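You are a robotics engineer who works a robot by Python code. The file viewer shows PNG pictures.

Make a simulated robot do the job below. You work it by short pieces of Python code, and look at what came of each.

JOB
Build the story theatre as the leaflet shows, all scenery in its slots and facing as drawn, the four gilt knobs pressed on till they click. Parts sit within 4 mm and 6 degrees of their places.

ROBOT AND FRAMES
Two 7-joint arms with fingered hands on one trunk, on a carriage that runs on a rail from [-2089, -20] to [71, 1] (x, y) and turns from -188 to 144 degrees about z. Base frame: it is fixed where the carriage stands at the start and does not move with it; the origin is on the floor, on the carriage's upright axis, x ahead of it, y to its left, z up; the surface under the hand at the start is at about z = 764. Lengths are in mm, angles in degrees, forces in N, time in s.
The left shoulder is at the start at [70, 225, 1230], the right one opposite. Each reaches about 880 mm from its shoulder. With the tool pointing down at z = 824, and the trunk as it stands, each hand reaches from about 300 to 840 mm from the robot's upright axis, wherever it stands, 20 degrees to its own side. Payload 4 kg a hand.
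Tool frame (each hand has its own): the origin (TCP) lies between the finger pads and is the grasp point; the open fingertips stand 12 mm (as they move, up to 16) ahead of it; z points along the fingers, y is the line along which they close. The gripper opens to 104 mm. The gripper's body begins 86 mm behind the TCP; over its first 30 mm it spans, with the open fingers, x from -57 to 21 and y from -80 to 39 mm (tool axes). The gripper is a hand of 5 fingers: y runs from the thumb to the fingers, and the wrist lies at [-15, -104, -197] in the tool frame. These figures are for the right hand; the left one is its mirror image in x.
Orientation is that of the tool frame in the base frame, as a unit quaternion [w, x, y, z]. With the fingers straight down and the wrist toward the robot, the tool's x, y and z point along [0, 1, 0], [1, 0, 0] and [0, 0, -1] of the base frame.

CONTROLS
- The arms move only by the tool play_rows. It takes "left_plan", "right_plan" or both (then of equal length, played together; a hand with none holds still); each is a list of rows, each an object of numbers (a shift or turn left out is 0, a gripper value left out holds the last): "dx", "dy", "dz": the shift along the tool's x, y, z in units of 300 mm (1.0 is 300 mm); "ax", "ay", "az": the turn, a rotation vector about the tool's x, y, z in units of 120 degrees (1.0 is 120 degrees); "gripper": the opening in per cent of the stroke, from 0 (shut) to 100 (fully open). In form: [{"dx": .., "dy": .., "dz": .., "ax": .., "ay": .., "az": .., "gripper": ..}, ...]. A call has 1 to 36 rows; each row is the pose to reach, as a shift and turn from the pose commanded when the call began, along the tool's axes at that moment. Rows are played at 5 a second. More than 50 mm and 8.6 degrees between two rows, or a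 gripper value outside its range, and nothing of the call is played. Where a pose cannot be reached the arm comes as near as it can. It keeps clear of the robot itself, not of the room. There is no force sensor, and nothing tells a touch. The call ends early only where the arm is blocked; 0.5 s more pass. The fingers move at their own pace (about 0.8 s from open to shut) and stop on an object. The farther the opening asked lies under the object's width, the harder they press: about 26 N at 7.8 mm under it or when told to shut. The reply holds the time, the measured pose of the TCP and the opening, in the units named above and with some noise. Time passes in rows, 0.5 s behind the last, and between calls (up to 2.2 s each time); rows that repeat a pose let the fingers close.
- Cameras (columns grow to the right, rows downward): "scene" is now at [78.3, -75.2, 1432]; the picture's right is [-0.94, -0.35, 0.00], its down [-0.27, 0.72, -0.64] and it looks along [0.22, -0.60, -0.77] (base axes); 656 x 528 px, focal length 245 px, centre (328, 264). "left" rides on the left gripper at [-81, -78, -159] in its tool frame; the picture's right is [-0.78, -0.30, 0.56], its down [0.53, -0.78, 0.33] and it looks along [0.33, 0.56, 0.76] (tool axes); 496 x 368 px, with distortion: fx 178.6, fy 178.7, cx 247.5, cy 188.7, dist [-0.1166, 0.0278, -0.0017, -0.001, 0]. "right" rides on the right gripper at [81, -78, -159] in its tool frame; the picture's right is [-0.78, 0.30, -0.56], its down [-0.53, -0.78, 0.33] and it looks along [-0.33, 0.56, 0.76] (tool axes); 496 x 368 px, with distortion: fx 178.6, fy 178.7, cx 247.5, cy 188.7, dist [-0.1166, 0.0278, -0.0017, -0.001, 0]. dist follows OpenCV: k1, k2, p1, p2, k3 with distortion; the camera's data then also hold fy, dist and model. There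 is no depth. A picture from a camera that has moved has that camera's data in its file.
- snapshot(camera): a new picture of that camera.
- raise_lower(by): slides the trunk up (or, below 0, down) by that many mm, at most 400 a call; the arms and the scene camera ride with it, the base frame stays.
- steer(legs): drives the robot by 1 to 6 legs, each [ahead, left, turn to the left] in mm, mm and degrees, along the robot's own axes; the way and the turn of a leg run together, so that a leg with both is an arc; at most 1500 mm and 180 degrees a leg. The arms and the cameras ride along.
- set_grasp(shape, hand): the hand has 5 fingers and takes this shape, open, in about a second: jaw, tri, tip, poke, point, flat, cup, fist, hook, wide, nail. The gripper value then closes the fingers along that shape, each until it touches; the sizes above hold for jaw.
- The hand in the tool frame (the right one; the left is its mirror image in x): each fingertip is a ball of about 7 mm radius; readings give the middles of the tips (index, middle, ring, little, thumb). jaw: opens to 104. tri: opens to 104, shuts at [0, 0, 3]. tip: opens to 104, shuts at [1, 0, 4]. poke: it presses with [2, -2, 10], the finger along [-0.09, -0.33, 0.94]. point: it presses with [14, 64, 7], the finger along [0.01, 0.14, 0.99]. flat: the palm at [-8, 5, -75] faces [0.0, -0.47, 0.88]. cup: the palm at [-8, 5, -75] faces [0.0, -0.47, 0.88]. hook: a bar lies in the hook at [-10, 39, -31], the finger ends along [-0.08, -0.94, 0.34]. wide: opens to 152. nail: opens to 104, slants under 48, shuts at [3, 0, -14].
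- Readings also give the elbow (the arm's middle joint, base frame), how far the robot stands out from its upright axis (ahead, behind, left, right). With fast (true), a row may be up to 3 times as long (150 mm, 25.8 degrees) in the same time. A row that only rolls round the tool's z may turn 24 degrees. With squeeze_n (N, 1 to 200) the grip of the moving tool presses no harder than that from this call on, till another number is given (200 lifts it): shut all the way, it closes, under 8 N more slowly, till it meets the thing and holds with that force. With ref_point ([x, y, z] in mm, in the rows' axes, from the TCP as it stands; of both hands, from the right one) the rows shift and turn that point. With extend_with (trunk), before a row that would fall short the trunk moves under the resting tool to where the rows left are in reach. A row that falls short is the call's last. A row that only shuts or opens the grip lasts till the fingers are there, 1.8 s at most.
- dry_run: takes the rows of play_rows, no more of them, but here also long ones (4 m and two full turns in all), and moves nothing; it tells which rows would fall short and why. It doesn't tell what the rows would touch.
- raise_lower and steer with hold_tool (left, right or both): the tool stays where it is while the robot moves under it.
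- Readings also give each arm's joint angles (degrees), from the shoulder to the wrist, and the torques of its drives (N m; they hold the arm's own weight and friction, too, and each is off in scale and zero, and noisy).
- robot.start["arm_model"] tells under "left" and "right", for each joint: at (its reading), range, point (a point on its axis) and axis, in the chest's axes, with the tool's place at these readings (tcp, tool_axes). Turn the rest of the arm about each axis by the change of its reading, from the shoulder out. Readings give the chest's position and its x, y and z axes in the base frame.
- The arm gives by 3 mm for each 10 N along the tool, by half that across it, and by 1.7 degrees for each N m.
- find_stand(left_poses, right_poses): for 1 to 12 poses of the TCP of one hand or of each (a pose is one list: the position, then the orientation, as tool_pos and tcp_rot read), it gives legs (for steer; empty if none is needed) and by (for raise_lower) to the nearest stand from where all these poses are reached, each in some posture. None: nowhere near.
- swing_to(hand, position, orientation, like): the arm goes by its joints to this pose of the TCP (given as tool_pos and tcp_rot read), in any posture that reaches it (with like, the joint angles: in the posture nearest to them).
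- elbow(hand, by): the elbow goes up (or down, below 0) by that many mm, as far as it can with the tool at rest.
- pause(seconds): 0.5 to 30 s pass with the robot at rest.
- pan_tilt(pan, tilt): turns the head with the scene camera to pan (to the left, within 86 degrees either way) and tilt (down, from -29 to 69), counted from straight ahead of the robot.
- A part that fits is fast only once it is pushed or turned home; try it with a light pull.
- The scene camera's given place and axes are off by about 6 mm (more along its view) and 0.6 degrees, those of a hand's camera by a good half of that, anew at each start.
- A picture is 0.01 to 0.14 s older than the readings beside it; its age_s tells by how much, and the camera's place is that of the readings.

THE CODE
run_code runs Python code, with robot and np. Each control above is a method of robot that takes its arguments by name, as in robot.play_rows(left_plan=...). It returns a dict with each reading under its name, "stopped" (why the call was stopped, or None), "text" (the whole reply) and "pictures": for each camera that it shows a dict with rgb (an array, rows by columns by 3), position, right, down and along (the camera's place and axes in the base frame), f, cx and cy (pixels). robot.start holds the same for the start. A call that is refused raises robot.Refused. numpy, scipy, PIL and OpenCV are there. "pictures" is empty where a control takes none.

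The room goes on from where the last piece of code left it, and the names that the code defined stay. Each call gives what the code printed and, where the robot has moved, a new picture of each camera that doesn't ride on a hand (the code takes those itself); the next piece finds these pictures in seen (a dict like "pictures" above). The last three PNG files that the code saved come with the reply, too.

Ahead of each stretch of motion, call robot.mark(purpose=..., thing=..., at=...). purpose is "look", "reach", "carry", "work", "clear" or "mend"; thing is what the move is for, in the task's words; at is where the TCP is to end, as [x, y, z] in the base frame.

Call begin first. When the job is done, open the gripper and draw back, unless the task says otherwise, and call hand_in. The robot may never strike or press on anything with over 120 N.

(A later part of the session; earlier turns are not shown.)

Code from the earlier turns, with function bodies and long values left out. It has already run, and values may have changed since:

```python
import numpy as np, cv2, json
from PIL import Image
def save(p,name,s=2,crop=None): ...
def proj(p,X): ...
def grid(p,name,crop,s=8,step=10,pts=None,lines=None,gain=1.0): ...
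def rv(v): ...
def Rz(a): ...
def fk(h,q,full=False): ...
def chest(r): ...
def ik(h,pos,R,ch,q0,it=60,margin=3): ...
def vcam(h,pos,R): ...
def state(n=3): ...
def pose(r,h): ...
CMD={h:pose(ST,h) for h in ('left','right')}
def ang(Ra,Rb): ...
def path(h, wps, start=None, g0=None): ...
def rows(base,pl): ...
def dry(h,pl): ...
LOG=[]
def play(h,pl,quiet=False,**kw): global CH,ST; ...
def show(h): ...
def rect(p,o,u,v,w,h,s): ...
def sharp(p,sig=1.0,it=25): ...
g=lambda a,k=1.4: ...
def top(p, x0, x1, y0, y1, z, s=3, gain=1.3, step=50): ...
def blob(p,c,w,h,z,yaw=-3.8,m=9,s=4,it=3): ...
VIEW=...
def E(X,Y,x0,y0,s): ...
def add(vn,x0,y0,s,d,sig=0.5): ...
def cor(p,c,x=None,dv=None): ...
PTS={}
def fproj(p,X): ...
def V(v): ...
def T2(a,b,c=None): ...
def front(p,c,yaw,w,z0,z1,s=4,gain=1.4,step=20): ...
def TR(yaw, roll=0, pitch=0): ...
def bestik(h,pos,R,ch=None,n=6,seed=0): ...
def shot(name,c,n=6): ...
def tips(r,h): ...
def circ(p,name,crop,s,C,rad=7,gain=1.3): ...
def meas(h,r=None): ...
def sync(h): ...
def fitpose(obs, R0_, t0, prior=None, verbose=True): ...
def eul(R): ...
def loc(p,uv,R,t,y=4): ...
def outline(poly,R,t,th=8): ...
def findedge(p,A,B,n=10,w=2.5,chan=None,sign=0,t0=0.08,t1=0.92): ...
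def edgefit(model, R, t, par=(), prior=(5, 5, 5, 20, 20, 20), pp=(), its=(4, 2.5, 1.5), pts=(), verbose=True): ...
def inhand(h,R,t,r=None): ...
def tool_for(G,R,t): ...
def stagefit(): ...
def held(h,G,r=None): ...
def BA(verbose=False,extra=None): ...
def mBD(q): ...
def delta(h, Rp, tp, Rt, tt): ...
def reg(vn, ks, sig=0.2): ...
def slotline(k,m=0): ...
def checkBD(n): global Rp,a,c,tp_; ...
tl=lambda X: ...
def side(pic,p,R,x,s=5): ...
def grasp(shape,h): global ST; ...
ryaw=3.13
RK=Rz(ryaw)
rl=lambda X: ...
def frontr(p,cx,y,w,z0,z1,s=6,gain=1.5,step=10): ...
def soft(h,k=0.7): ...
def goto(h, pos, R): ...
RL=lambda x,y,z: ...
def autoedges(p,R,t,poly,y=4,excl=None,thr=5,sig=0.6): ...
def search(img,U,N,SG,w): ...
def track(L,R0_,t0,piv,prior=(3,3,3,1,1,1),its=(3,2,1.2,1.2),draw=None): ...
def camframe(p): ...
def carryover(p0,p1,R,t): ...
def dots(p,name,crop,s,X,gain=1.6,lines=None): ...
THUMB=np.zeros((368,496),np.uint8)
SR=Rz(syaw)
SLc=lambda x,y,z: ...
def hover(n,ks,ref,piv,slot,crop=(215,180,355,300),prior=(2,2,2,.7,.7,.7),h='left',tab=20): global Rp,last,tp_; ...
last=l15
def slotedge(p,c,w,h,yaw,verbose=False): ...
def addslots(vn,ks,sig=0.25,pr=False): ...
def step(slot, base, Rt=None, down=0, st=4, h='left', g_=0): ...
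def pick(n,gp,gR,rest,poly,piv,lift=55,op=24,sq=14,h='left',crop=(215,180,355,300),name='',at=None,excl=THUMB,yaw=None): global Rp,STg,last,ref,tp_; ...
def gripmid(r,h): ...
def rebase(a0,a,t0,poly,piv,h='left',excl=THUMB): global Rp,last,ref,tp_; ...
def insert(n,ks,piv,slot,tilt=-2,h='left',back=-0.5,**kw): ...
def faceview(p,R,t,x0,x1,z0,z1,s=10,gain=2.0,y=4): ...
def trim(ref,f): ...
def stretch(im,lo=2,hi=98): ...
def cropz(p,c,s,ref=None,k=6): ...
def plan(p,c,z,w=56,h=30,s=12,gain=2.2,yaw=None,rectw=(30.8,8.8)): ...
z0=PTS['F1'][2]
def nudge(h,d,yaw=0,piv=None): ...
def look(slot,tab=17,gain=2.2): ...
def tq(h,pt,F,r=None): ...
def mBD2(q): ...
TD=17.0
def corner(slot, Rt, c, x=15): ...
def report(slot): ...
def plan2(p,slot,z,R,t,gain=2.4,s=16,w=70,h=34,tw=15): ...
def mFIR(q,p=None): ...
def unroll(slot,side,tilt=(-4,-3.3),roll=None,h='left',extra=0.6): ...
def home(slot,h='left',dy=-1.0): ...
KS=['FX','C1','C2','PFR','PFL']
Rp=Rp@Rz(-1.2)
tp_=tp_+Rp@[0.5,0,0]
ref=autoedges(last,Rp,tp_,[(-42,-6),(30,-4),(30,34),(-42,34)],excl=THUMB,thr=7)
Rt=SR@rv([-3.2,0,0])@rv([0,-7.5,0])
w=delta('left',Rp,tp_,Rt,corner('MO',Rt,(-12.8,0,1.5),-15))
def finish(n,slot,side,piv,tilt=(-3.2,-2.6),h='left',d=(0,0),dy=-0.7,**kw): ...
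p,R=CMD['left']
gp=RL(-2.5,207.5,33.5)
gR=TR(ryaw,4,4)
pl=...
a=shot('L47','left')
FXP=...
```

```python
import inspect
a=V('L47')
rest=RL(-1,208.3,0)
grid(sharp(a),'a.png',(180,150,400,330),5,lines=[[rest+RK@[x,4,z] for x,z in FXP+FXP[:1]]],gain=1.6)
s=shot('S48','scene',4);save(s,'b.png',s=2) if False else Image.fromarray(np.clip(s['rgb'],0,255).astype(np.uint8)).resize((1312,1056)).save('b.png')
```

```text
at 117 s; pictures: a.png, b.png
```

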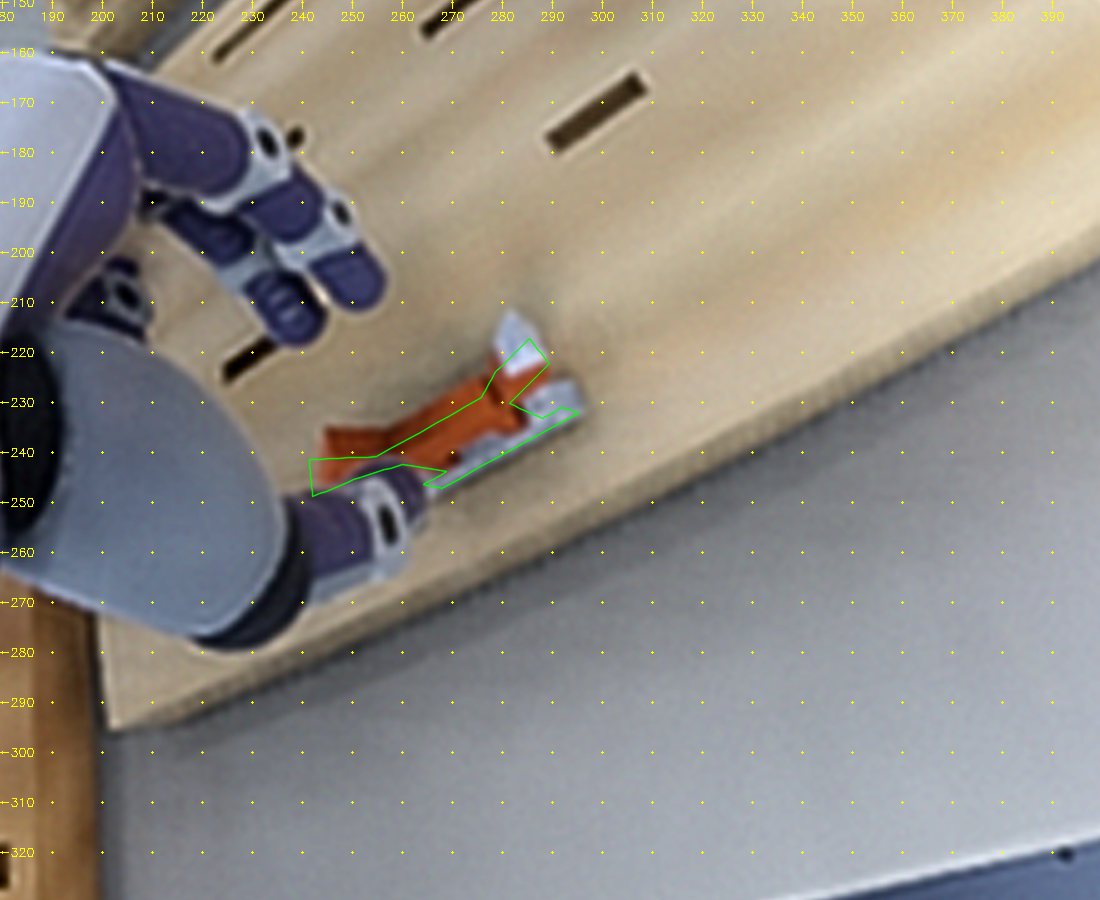

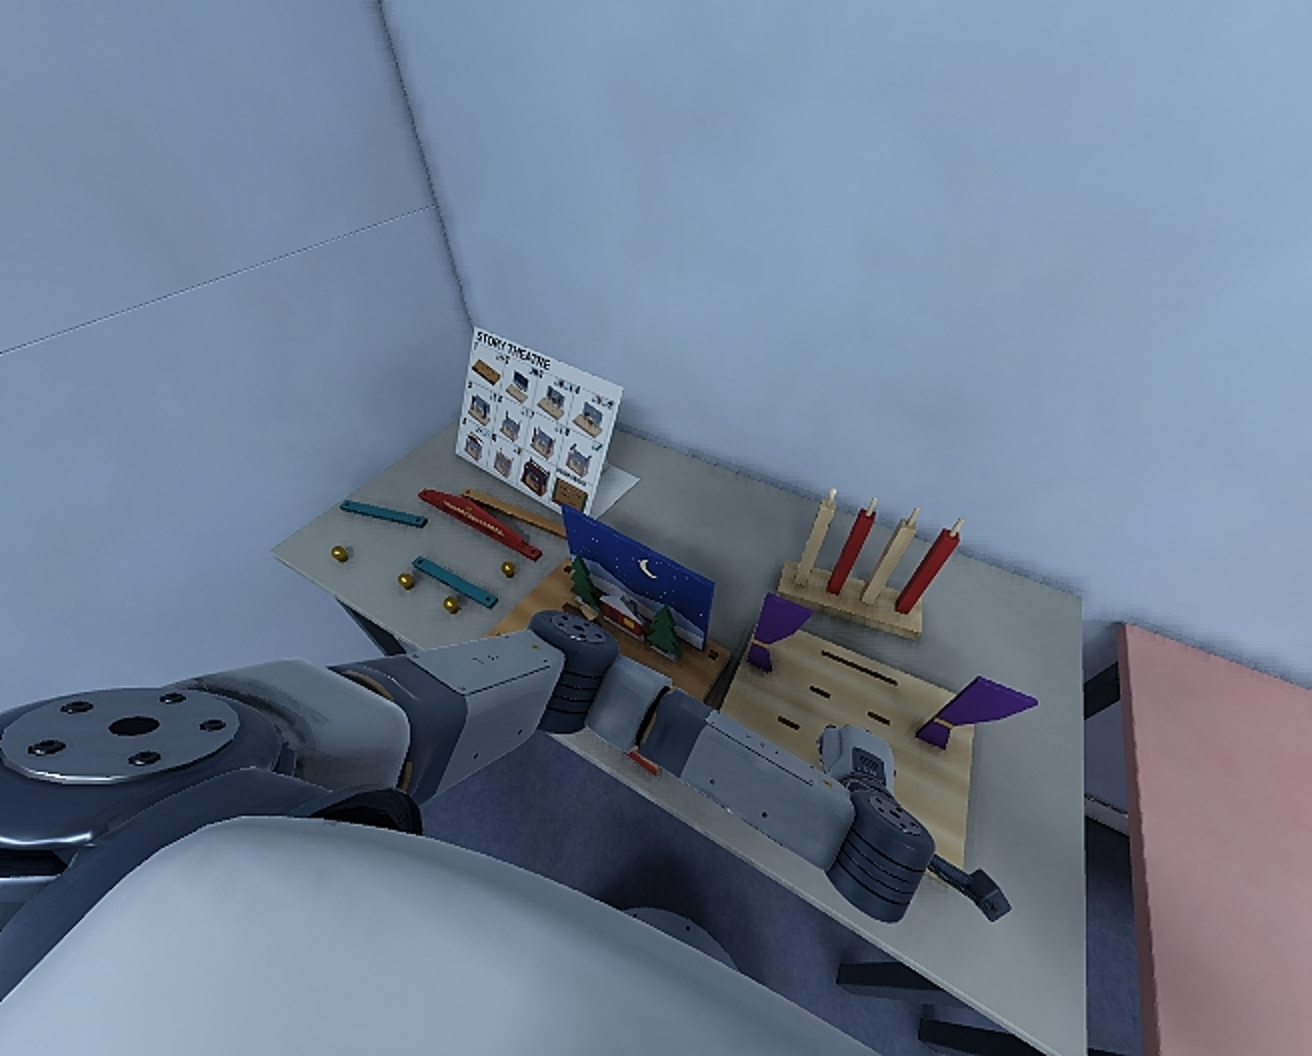

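```python
gp=RL(-3,208.2,33.5);rest=RL(-1.6,209.3,0);poly=[(-45,-4),(42,-4),(42,62),(-45,62)];piv=(0,0,30)
robot.mark(purpose="reach",thing="fox",at=[float(x) for x in gp])
pick('48',gp,gR,rest,poly,piv,name='fox',at=PTS['FX']+[0,0,35],sq=18,lift=55)
```

```text
left t 118.0 pos [  -0.  -397.2  822.8] err [-0.5  2.8  1.4] rot err [-0.04, 0.19, -0.07] open 24.0 q [39.4, 2.2, -97.9, 89.8, -1.9, -89.2, 93.9] tq [9.17, -3.78, 3.14, 5.67, -1.12, -0.16, -0.01] elb [308.6, -261.6, 1064.8] chestz 1330.9
left t 119.4 pos [   0.1 -397.4  822.9] err [-0.4  2.6  1.5] rot err [-0.04, 0.19, -0.07] open 4.8 q [39.4, 2.3, -97.9, 89.9, -1.9, -89.2, 93.9] tq [8.57, -4.18, 3.13, 5.22, -1.13, -0.1, -0.01] elb [308.6, -261.6, 1064.8] chestz 1330.9
[[-8.6, 9.7, 4.0], [10.0, 10.6, 4.7], [24.8, -6.0, -58.4], [36.6, -7.8, -64.8], [0.7, -7.4, 2.7]]
left t 120.8 pos [   0.4 -398.2  878.3] err [-0.1  1.8  1.9] rot err [-0.04, 0.19, -0.07] open 3.7 q [42.7, 3.0, -94.8, 98.5, 1.3, -96.6, 90.8] tq [9.46, -4.48, 3.52, 4.98, -0.98, -0.12, -0.04] elb [318.6, -276.1, 1077.2] chestz 1330.7
[[-8.6, 9.2, 4.5], [9.0, 10.0, 3.8], [25.0, -5.2, -65.0], [36.8, -5.9, -71.4], [0.7, -7.4, 2.7]]
rack slot (array([ -1.2, 209.5,   0. ]), np.float64(31.4), np.float64(7.9))
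rest [ -1.2 209.4   0. ]
track [(181, 233, 0.39)] x [0.59, 0.66, -1.04, -0.1, -0.33, -1.28]
eul [-1.   0.7  0.6] [ -0.8 209.   54.9]
at 121 s; pictures: scene, b.png, a.png
```

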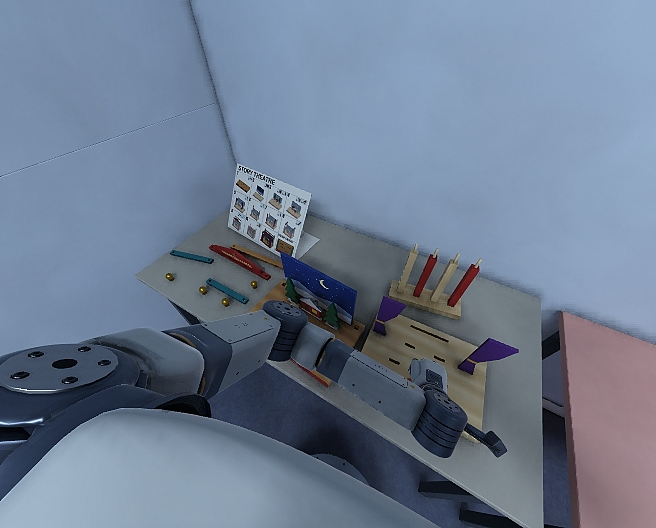

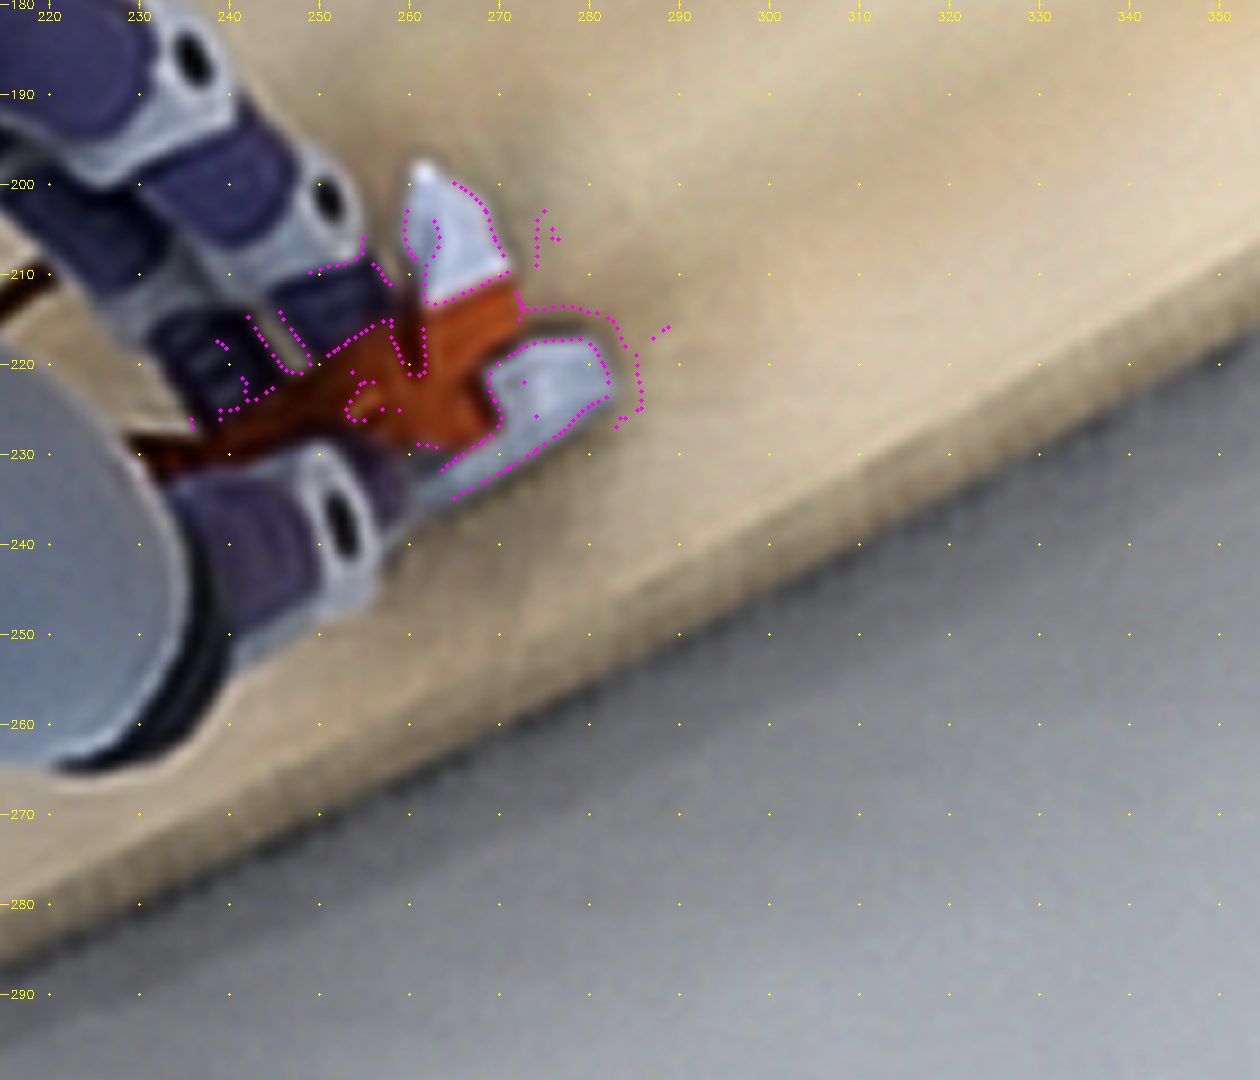

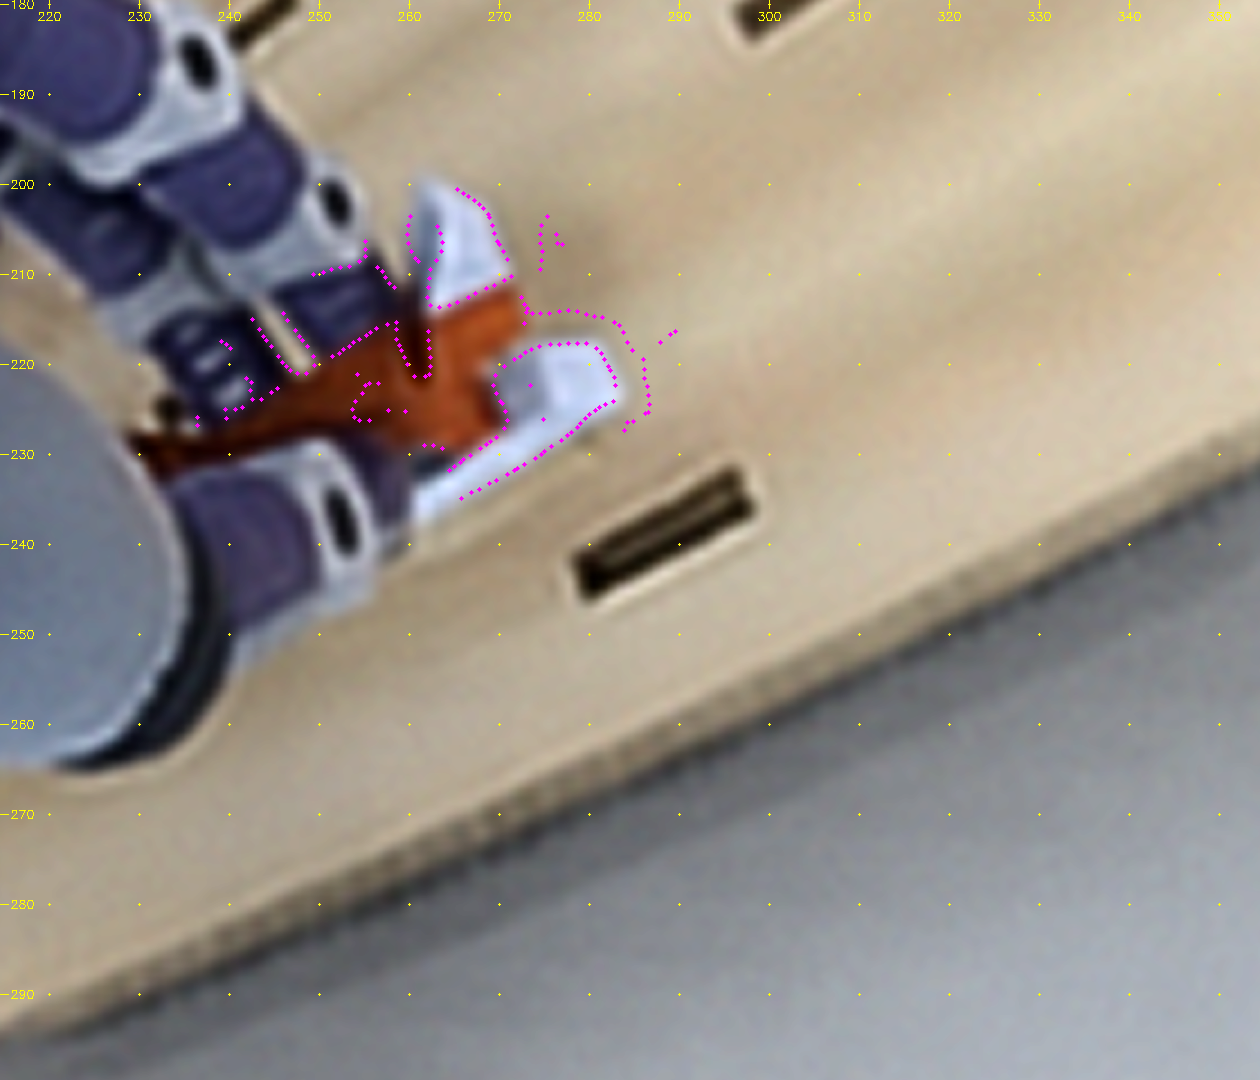

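```python
rest=RL(-1.2,209.4,0);poly=[(-45,-1),(42,-1),(42,60),(-45,60)]
rebase(V('L48g'),V('L48l'),rest,poly,piv)
G=inhand('left',Rp,tp_);soft('left')
slot='FX';Rt=SR@rv([-3.5,0,0])@rv([0,-7,0])
w1=tool_for(G,Rt,corner(slot,Rt,(-40,2,30),-15));w2=tool_for(G,Rt,corner(slot,Rt,(-12.5,0,16),-15));w3=tool_for(G,Rt,corner(slot,Rt,(-12.5,0,6),-15))
pl=path('left',[(*w1,0,42),(*w2,0,20),(*w3,0,10)]);print(w3[0],len(pl));print(dry('left',pl))
robot.mark(purpose="carry",thing="fox",at=[float(x) for x in w3[0]-[0,0,22]])
play('left',pl)
KS=['C1','C2','PFR','PFL']
hover('49',KS,ref,piv,slot,prior=(3,2,4,.3,.3,.3));report(slot)
Image.fromarray(np.vstack([plan2(last,slot,z0,Rp,tp_),])).save('b.png')
```

```text
grip at [ 1.5 -1.5 30.5] tilt 2.2
track [(189, 241, 0.38)] x [0.63, 0.76, -1.15, -0.15, -0.31, -1.2]
eul [-1.1  2.9  0.7] [ -0.8 208.7  54.9]
[ 336.6 -375.3  850.6] 11
every row is in reach
left fingertips at the last pose, as now bent (base frame): [[327.0, -384.0, 847.0], [345.0, -386.0, 851.0], [348.0, -358.0, 917.0], [359.0, -356.0, 925.0], [337.0, -367.0, 846.0]]
left t 123.4 pos [ 335.2 -375.1  851.1] err [-1.4  0.2  0.5] rot err [-0.04, 0.02, 0.37] open 3.8 q [46.6, 57.5, -107.4, 121.4, -17.6, -68.8, 93.9] tq [6.85, 3.37, 2.8, 4.82, -1.2, -0.31, 0.03] elb [586.6, -159.8, 1186.4] chestz 1327.6
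L49 dv [-0.22, 0.89, -0.47, 0.06, 0.03, -0.05] res 0.11
track [(200, 230, 0.45)] x [0.05, 0.05, -0.54, -0.73, -0.08, -0.29]
piece eul [-0.4 -3.4 -7. ] base offset [-1.8  0.9 24.4] tab end offset [ 0.7 -0.3  4.6]
low corners [array([15.2, -0.1,  9.4]), array([-14.6,  -0.1,   5.7])]
at 123 s; pictures: scene, a.png, b.png
```

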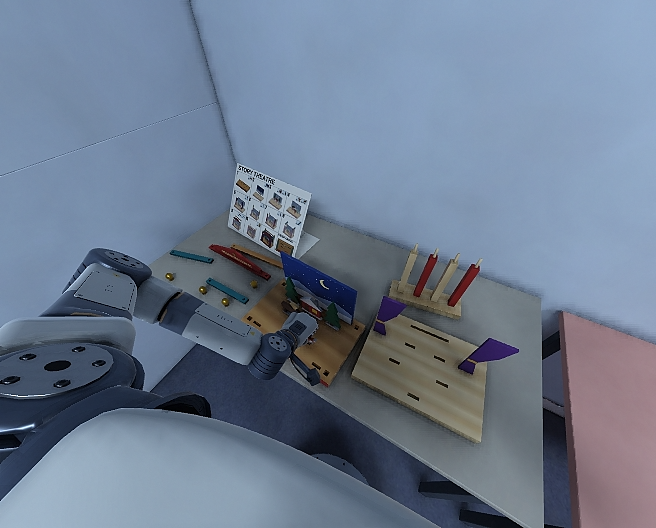

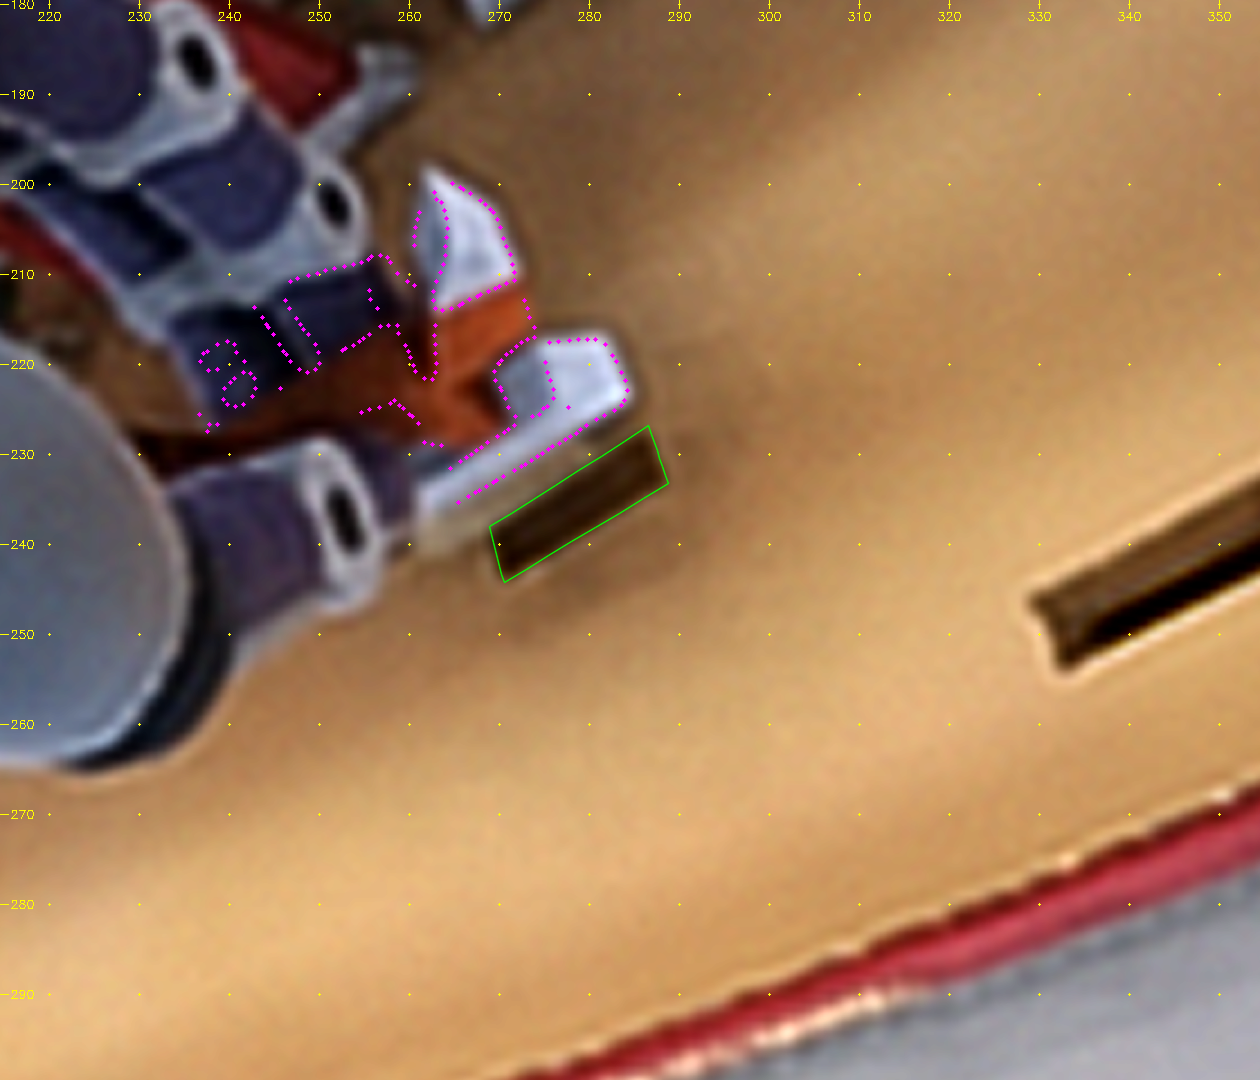

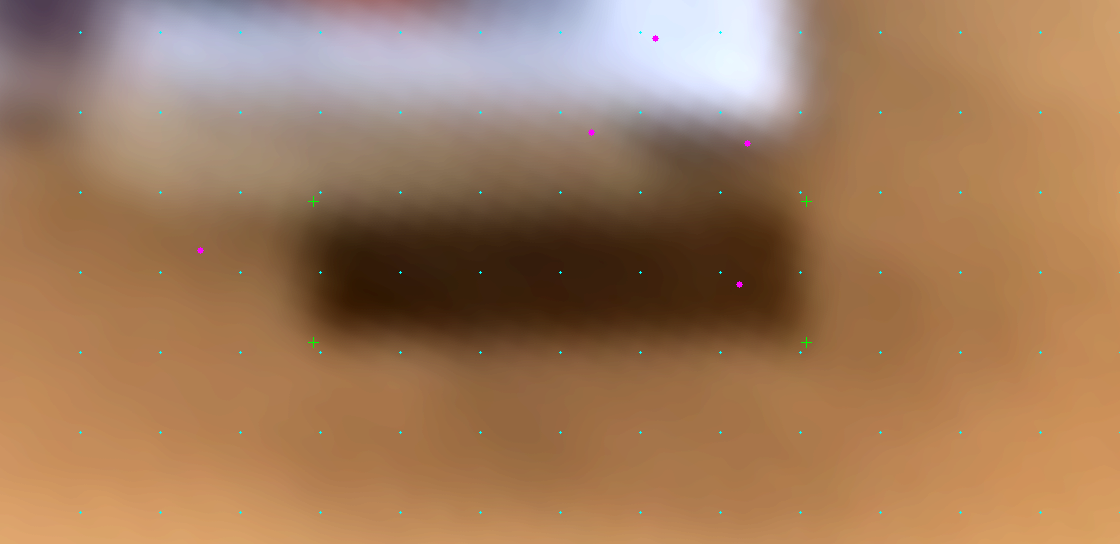

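```python
a=last
im1=faceview(sharp(a),Rp,tp_,-50,45,-35,65,s=7,gain=2.0)
R48,t48=carryover(a,V('L48l'),Rp,tp_)
im2=faceview(sharp(V('L48l')),R48,t48,-50,45,-35,65,s=7,gain=1.6)
Image.fromarray(np.hstack([im1,im2])).save('a.png')
r=shot('R49','right',8);s=shot('S49','scene',8)
def crop_at(p,X,w,h,s,name,**k):
    u=proj(p,X)[0];c=(int(u[0]-w/2),int(u[1]-h/2),int(u[0]+w/2),int(u[1]+h/2));grid(p,name,c,s,**k);return c
print(proj(r,PTS['FX']),proj(s,PTS['FX']))
crop_at(s,PTS['FX']+[0,0,20],70,60,14,'b.png',gain=1.8,lines=outline(FXP,Rp,tp_)+[slotline('FX')])
crop_at(r,PTS['FX']+[0,0,20],70,60,14,'c.png',gain=1.8)
```

```text
[[-520.7  -69.3]] [[306.2 341.1]]
at 123 s; pictures: a.png, b.png, c.png
```

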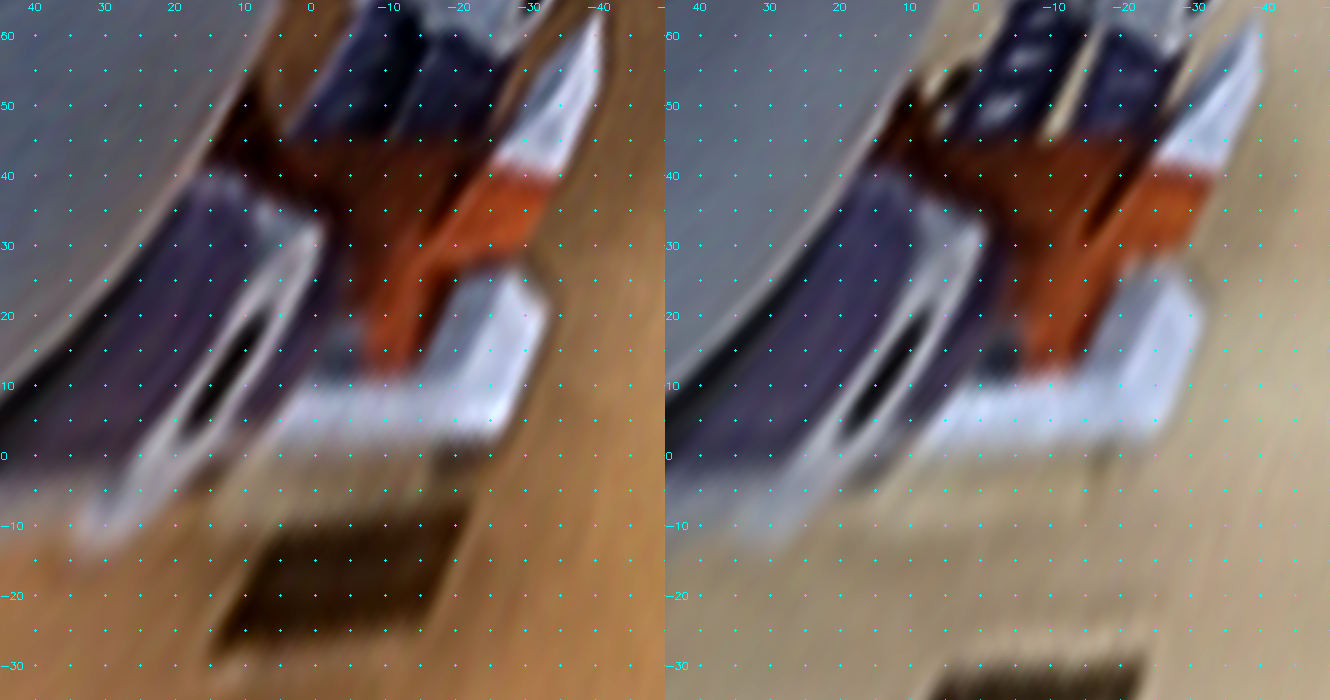

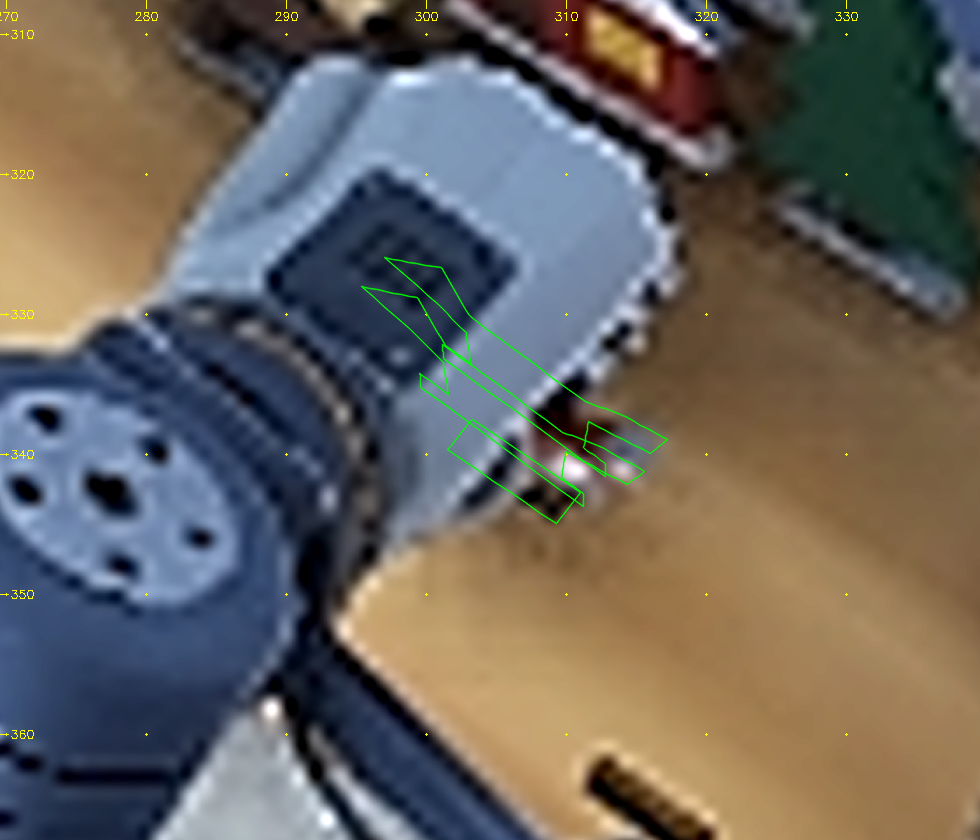

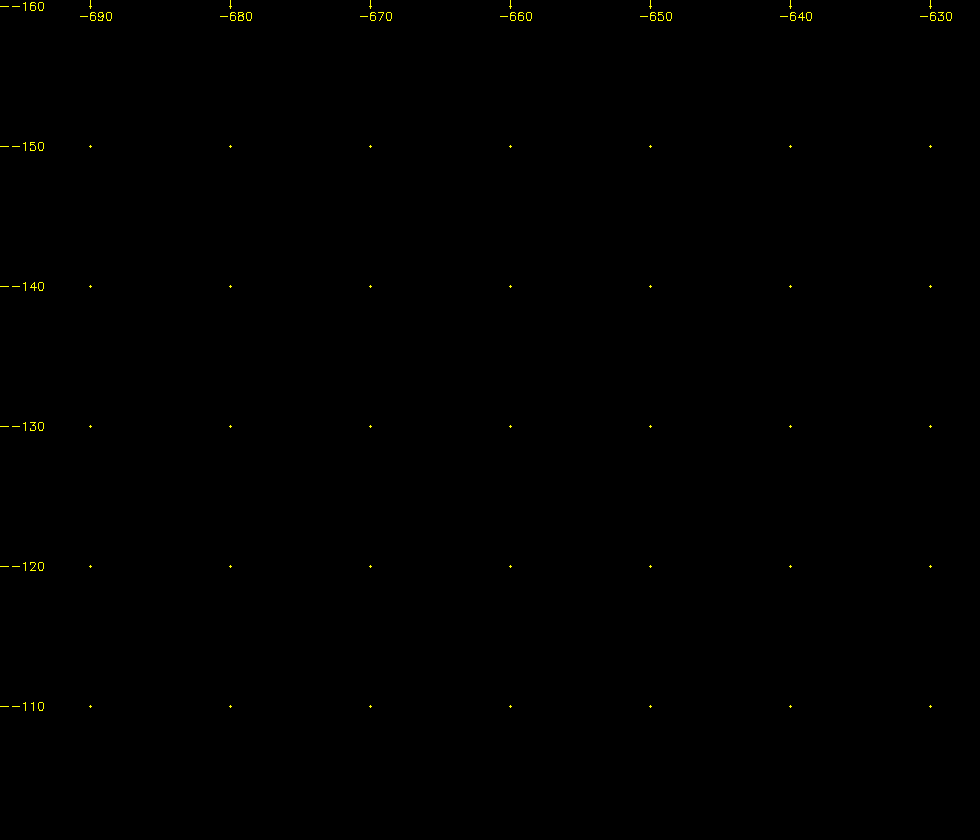

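```python
print([k for k in VIEW if k[0]=='L'][-22:])
ims=[]
for k in [k for k in VIEW if k[0]=='L' and k[1:3] in('43','44','45','46')]:
    im=plan(sharp(V(k)),PTS['MO'],z0,w=70,h=44,s=6,gain=2.0);cv2.putText(im,k,(5,15),0,0.5,(255,255,255),1);ims.append(im)
im=plan(sharp(V('L49')),PTS['FX'],z0,w=70,h=44,s=6,gain=2.0);ims.append(im)
while len(ims)%3: ims.append(ims[0]*0)
Image.fromarray(np.vstack([np.hstack(ims[i:i+3]) for i in range(0,len(ims),3)])).save('a.png')
```

```text
['L33', 'L34', 'L35', 'L36g', 'L36l', 'L37', 'L38', 'L39', 'L40', 'L41', 'L42', 'L43g', 'L43l', 'L44', 'L45', 'L46a', 'L46b', 'L46c', 'L47', 'L48g', 'L48l', 'L49']
at 123 s; pictures: a.png
```

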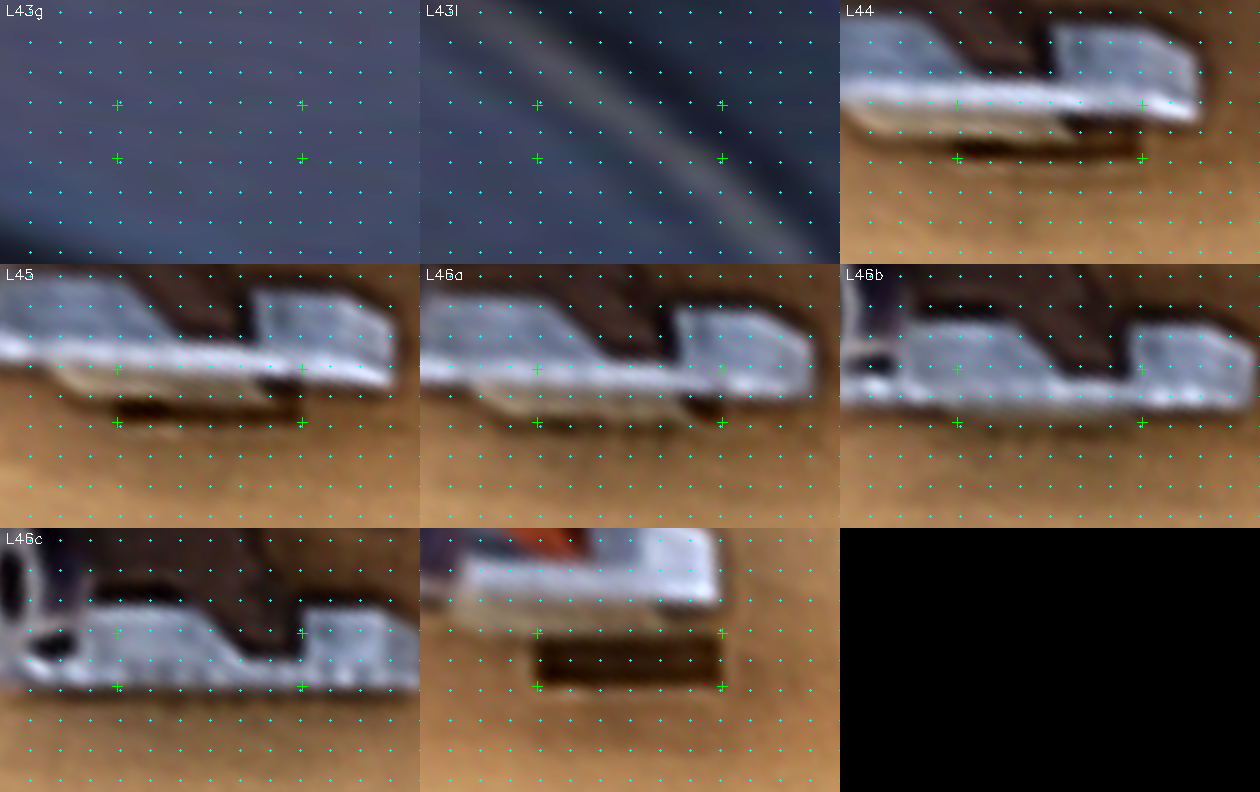

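```python
for k,sl in [('L44','MO'),('L45','MO'),('L46a','MO'),('L46b','MO'),('L46c','MO'),('L49','FX')]:
    a=V(k);print(k,SR.T@(np.array(a['position'])-PTS[sl]))
ims=[]
for k,sl in [('L44','MO'),('L45','MO'),('L46a','MO'),('L46b','MO'),('L46c','MO'),('L49','FX')]:
    im=plan(sharp(V(k)),PTS[sl],z0,w=64,h=32,s=10,gain=2.3);cv2.putText(im,k,(5,15),0,0.5,(255,255,255),1);ims.append(im)
Image.fromarray(np.vstack([np.hstack(ims[i:i+2]) for i in range(0,len(ims),2)])).save('a.png')
print('\n'.join(l[:160] for l in LOG[-3:]))
```

```text
L44 [-111.    91.2  208.1]
L45 [-111.1   92.9  205. ]
L46a [-109.2   94.6  200.3]
L46b [-81.4  91.  209.1]
L46c [-80.9  89.3 201.4]
L49 [-118.2   99.1  177.2]
time_s: 119.4
left_tool_pos: [0.1, -397.4, 822.9]
left_tcp_rot: [0.035, 0.998, 0.028, 0.033]
left_opening: 4.8
left_shape: tri
left_fingertips: [[-8.6, 9.7, 4.0
time_s: 120.8
left_tool_pos: [0.4, -398.2, 878.3]
left_tcp_rot: [0.035, 0.998, 0.028, 0.033]
left_opening: 3.7
left_shape: tri
left_fingertips: [[-8.6, 9.2, 4.5
time_s: 123.4
left_tool_pos: [335.2, -375.1, 851.1]
left_tcp_rot: [0.095, 0.991, -0.02, 0.096]
left_opening: 3.8
left_shape: tri
left_fingertips: [[-8.9, 9.0, 3
at 123 s; pictures: a.png
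```

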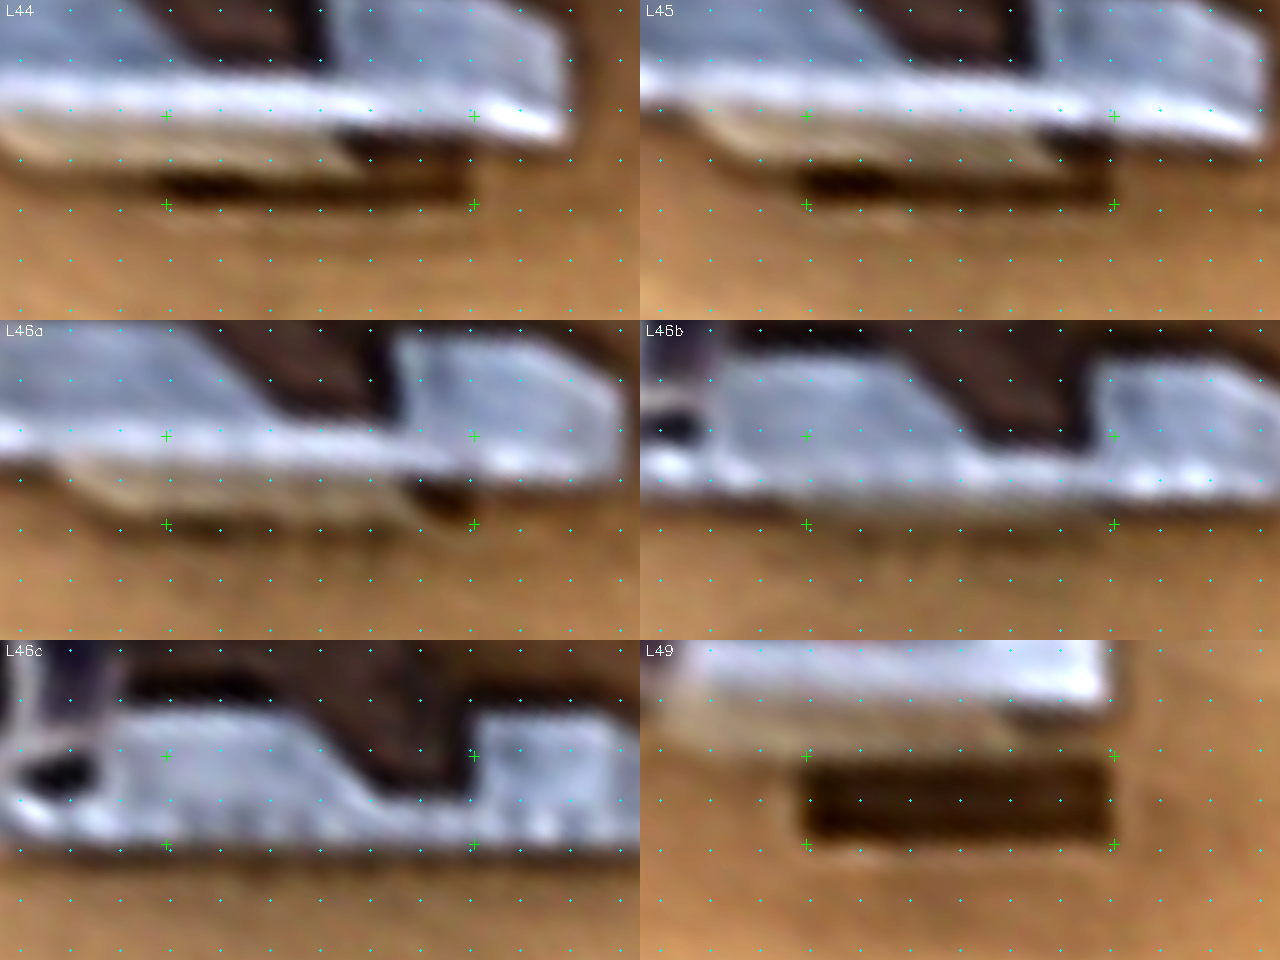

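```python
ks=[k for k in VIEW if k[0]=='L'];print(ks)
ims=[]
for k in ['L33','L34','L35','L37','L38','L39','L40','L41']:
    a=V(k);o=np.array(a['position']);sl=min(['F1','F2','CO'],key=lambda s:np.linalg.norm((SR.T@(o-PTS[s]))[:2]-[-100,90]))
    print(k,sl,SR.T@(o-PTS[sl]))
    im=plan(sharp(a),PTS[sl],z0,w=64,h=30,s=10,gain=2.3);cv2.putText(im,k,(5,15),0,0.5,(255,255,255),1);ims.append(im)
Image.fromarray(np.vstack([np.hstack(ims[i:i+2]) for i in range(0,len(ims),2)])).save('a.png')
grid(sharp(V('L48l')),'b.png',(245,205,305,255),20,gain=1.5,step=10)
grid(sharp(V('L49')),'c.png',(245,205,305,255),20,gain=1.9,step=10)
```

```text
['L0', 'L1', 'L2', 'L3', 'L4', 'L5', 'L6', 'L7', 'L8', 'L9', 'L10', 'L11', 'L12', 'L13', 'L14', 'L15', 'L16', 'L17', 'L18', 'L19', 'L20g', 'L20l', 'L21', 'L22a', 'L23', 'L24', 'L25', 'L26', 'L27', 'L28', 'L29', 'L30', 'L31', 'L32', 'L33', 'L34', 'L35', 'L36g', 'L36l', 'L37', 'L38', 'L39', 'L40', 'L41', 'L42', 'L43g', 'L43l', 'L44', 'L45', 'L46a', 'L46b', 'L46c', 'L47', 'L48g', 'L48l', 'L49']
L33 F1 [-105.8   91.4  251.7]
L34 F1 [-107.4   91.1  240.2]
L35 F2 [-423.5  -27.6  295.6]
L37 F2 [-115.    96.1  257.6]
L38 F2 [-117.9  101.2  253. ]
L39 F2 [-120.7  101.1  247.4]
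L40 F2 [-89.5  94.8 256.2]
L41 F2 [-89.4  94.1 249. ]
at 123 s; pictures: a.png, b.png, c.png
```

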